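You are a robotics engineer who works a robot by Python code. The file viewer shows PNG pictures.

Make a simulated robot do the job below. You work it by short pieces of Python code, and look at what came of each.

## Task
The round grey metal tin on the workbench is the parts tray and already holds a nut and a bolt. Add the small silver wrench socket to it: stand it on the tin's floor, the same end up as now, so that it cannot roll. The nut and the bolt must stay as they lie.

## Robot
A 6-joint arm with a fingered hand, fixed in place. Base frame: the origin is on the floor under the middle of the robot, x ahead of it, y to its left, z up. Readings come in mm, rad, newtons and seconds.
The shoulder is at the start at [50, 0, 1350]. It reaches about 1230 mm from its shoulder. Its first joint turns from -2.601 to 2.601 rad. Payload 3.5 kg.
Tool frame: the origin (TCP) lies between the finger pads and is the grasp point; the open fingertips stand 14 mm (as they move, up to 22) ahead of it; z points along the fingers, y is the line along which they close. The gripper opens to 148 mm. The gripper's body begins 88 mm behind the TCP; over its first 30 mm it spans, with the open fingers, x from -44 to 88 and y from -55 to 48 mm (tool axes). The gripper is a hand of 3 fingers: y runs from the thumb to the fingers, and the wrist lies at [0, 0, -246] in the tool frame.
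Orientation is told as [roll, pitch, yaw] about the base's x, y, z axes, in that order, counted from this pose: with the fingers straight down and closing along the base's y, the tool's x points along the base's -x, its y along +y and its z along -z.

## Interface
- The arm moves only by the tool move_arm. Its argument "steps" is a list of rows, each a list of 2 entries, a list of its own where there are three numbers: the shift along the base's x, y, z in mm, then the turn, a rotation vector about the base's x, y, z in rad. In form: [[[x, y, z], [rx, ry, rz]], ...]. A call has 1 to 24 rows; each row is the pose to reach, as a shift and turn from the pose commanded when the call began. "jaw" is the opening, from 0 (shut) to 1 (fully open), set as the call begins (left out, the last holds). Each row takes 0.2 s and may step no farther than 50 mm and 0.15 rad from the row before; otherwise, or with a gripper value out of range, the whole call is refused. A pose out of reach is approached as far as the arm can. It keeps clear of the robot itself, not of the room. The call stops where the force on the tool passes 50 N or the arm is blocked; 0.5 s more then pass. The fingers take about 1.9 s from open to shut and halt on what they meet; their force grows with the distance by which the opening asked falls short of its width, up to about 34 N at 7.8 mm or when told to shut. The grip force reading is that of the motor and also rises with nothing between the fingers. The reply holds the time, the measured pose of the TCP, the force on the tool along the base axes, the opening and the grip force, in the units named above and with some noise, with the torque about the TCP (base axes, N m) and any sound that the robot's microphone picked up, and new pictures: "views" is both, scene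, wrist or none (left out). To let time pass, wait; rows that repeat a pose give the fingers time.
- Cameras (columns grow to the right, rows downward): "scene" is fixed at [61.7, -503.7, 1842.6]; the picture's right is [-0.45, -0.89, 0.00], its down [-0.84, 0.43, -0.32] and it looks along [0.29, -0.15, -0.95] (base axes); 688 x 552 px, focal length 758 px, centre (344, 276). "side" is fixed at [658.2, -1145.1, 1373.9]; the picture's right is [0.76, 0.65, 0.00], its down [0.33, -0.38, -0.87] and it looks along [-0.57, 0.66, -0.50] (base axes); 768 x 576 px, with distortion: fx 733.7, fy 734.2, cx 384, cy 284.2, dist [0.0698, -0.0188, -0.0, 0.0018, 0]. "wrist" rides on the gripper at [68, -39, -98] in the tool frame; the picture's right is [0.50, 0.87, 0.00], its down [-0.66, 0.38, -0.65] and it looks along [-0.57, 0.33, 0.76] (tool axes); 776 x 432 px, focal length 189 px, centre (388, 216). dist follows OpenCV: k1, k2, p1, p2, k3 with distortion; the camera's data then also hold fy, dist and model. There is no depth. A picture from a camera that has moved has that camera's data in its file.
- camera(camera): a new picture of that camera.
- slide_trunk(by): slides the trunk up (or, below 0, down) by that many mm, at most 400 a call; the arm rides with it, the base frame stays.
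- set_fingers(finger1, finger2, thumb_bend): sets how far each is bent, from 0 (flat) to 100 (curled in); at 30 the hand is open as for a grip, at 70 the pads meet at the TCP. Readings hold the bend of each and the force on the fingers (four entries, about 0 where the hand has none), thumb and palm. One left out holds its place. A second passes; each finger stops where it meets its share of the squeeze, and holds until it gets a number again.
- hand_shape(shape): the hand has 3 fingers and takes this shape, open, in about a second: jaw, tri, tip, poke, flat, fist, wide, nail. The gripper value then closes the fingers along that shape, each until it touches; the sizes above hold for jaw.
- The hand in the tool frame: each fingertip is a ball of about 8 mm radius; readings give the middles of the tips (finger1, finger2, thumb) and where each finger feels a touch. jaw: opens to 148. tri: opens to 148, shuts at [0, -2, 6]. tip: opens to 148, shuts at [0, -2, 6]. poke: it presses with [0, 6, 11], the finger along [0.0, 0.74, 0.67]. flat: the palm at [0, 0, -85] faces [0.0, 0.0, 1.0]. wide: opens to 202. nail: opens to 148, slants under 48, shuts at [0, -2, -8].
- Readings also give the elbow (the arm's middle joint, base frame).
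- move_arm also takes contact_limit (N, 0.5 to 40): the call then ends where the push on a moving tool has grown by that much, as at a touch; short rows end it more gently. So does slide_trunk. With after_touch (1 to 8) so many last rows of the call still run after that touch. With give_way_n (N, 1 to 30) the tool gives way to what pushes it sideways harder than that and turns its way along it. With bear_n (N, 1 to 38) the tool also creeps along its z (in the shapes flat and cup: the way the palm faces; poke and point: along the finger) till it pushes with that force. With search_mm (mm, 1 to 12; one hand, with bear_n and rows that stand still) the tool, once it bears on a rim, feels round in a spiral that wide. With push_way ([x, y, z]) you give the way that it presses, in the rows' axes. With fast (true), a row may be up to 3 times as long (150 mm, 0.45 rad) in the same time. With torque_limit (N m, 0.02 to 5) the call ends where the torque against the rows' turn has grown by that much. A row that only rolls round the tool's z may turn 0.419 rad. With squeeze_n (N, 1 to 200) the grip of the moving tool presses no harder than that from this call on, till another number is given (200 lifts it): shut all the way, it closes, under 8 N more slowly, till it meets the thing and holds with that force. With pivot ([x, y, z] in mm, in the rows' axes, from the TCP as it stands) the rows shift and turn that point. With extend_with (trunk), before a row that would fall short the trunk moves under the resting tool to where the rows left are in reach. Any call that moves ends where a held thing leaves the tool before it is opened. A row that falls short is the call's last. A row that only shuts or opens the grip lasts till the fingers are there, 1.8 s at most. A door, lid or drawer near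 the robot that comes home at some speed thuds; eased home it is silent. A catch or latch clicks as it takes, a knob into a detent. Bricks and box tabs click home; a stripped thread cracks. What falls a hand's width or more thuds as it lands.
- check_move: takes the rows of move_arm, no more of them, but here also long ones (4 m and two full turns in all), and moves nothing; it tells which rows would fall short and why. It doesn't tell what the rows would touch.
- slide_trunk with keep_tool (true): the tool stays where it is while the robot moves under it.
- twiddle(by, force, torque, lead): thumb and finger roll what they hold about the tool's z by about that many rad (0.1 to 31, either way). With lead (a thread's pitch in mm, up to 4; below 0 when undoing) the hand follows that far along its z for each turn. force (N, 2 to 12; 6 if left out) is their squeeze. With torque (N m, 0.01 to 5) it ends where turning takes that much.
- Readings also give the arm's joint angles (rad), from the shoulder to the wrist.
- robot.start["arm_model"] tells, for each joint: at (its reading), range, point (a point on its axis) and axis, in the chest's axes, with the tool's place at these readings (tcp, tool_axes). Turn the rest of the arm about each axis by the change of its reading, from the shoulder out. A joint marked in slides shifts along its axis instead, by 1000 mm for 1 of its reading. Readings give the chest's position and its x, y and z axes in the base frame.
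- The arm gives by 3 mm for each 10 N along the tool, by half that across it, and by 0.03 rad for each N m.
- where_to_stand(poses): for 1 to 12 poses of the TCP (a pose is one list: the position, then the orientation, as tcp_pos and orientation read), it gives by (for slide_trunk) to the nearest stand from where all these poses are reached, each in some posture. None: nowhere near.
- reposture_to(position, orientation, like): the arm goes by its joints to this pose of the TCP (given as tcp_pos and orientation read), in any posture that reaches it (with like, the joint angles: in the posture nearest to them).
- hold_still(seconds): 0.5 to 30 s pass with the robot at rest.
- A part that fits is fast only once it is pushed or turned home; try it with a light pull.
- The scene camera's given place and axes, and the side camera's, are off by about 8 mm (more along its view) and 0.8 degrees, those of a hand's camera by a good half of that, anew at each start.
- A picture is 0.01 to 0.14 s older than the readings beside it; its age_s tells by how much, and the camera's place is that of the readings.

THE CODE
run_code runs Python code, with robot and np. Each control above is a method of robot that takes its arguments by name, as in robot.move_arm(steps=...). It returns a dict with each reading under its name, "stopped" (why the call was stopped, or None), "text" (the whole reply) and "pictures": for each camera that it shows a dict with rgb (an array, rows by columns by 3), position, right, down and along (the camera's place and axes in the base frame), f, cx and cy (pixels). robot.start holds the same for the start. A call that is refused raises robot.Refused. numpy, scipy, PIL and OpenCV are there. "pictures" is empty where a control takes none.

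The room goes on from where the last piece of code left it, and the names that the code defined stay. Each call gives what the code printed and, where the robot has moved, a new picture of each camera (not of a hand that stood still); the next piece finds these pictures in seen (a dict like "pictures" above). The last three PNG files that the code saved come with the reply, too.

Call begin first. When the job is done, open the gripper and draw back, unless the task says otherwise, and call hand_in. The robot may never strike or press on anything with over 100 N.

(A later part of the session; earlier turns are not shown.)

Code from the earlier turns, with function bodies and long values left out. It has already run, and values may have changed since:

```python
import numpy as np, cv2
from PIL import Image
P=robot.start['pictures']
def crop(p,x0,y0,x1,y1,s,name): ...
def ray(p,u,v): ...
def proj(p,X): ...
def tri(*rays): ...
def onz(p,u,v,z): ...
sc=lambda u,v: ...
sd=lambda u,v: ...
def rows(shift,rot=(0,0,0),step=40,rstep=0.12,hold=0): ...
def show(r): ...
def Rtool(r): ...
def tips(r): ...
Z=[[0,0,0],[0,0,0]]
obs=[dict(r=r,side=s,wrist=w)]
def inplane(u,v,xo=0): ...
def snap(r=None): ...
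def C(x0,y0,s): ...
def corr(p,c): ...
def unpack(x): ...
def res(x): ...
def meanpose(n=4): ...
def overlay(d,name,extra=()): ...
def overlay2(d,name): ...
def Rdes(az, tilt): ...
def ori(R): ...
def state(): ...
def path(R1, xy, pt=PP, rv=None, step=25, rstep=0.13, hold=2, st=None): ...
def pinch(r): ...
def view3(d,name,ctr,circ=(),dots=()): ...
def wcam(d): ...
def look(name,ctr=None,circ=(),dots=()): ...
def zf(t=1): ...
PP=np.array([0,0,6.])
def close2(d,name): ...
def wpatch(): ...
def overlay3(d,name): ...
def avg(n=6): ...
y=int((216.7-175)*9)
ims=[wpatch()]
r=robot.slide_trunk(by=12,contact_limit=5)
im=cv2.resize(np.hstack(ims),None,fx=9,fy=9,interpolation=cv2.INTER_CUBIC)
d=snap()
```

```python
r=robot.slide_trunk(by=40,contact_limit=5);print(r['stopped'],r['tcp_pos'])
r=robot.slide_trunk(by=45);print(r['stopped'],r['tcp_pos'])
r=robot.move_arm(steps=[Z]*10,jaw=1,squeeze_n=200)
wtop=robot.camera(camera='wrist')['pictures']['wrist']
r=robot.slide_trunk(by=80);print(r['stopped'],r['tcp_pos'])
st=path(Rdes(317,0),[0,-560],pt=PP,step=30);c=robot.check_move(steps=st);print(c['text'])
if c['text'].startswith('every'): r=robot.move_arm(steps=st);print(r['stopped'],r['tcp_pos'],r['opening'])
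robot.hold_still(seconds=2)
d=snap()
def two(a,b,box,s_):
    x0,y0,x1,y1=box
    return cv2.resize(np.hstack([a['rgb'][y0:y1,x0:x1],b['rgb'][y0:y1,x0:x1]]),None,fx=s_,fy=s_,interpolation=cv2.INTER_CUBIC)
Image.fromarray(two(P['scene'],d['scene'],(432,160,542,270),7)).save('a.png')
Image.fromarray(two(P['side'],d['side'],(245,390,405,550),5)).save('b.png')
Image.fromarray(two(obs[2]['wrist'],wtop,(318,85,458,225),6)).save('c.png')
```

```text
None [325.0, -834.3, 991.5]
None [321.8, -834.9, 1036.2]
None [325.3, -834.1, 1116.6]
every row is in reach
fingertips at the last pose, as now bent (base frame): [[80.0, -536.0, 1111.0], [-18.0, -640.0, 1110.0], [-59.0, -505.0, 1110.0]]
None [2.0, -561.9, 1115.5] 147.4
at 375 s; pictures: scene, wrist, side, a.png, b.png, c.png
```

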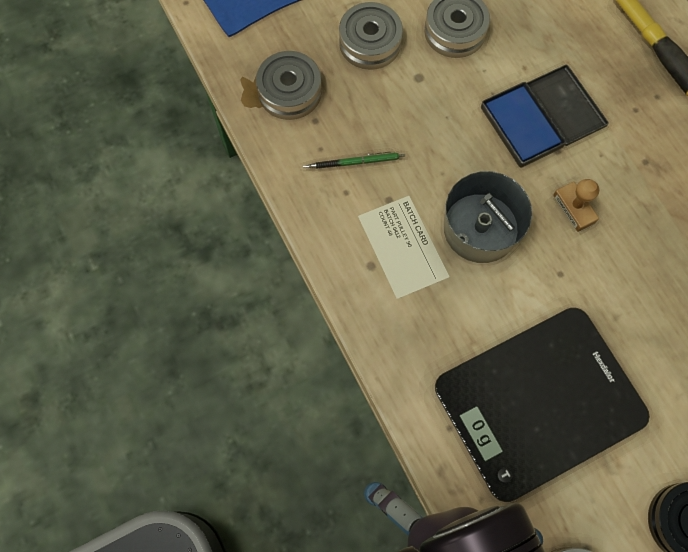

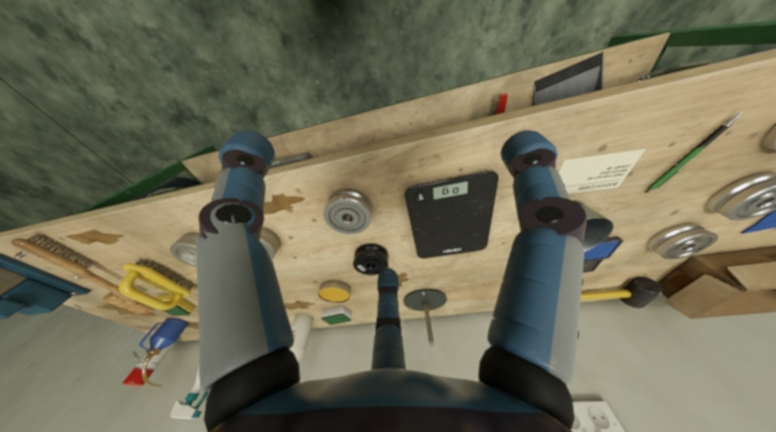

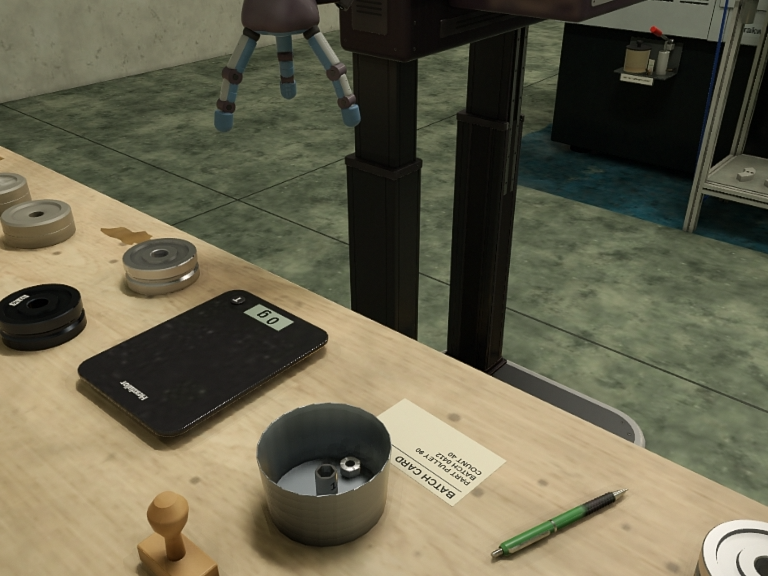

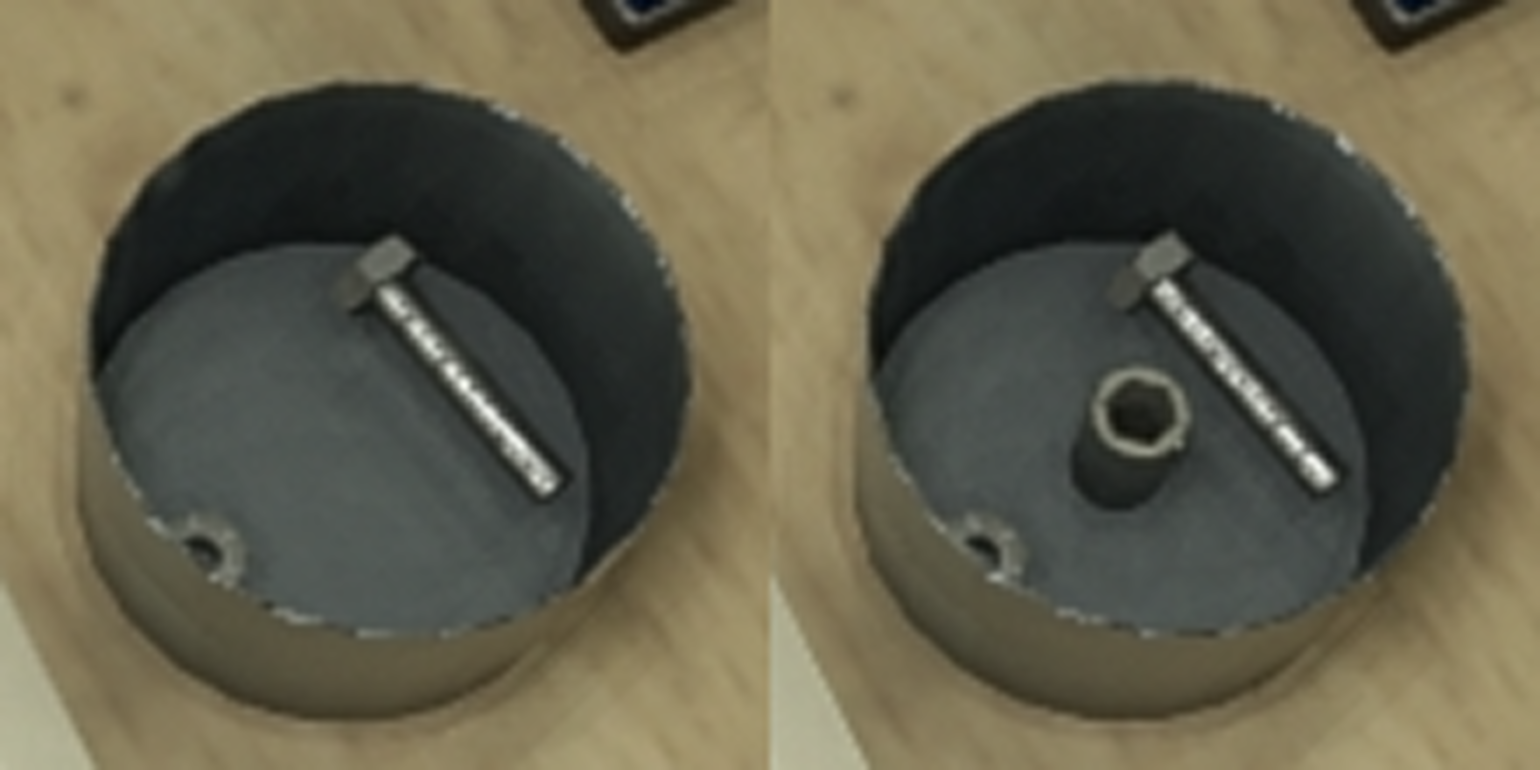

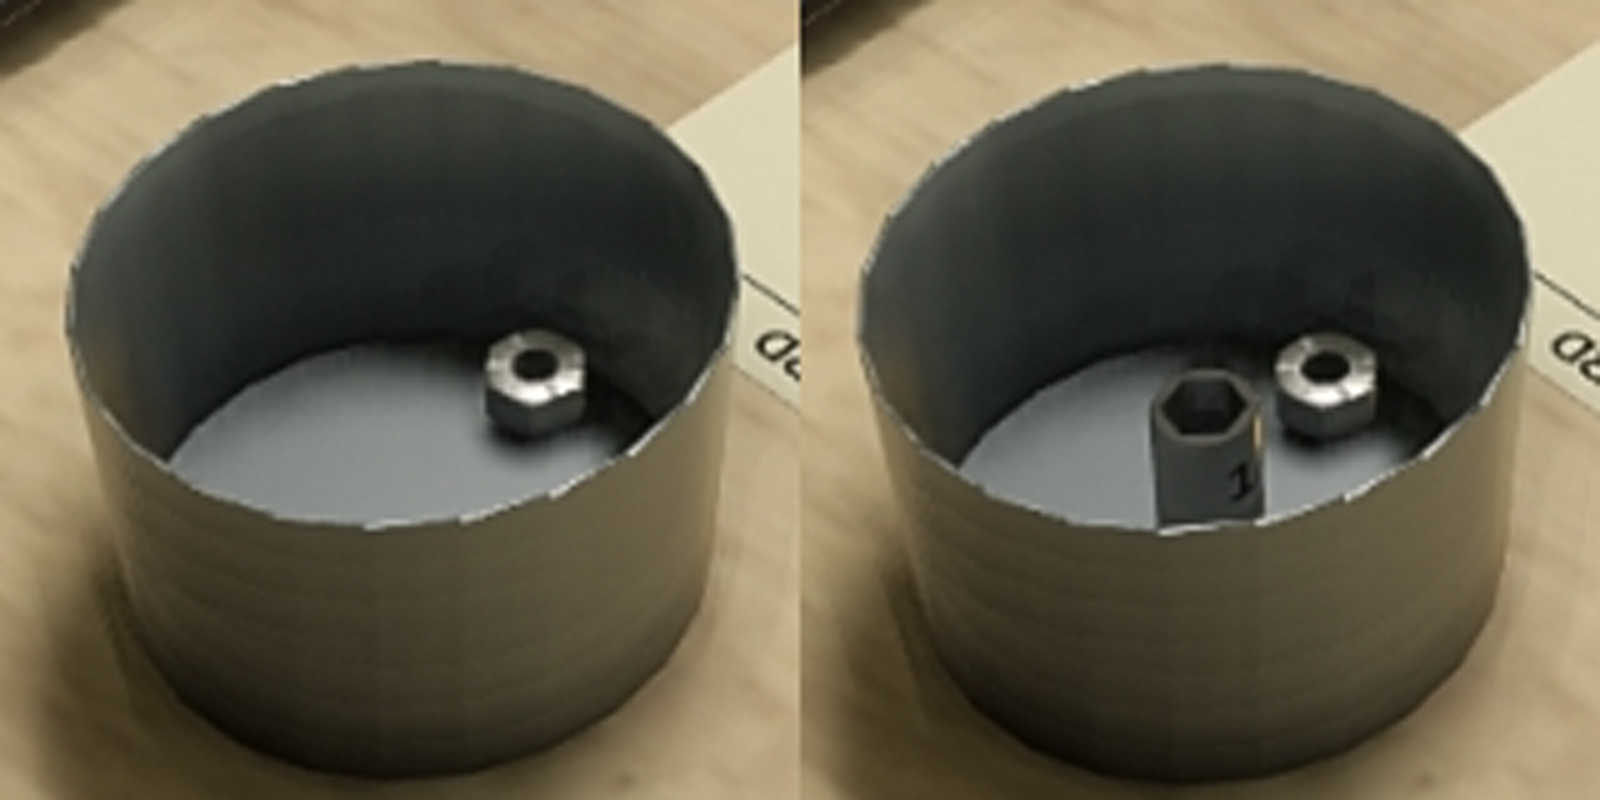

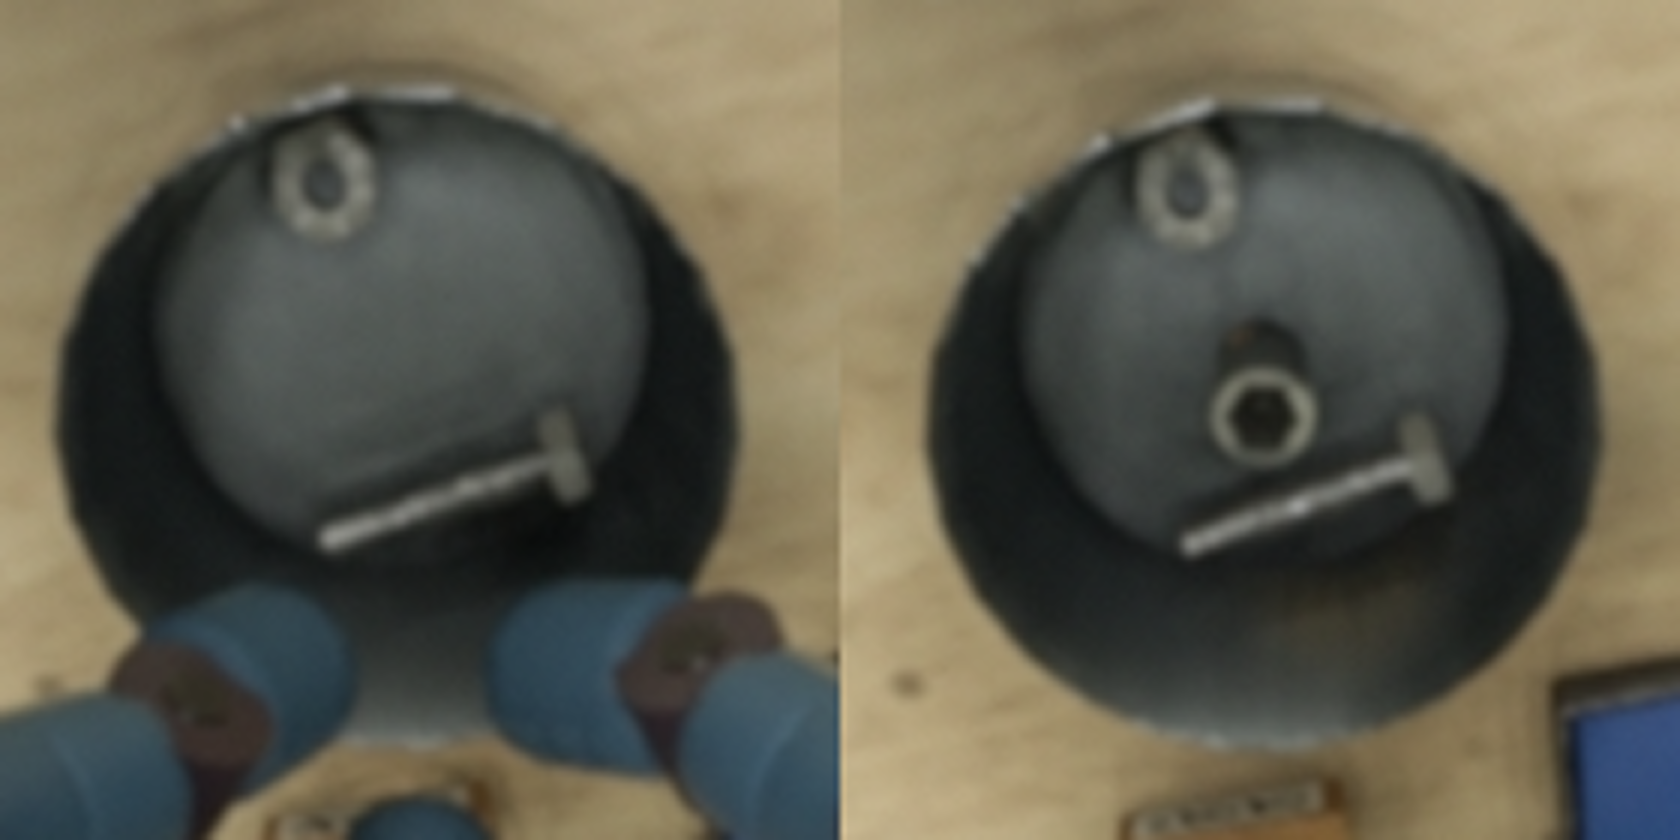

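Request:
hand_in()

```text
Handed in.
```

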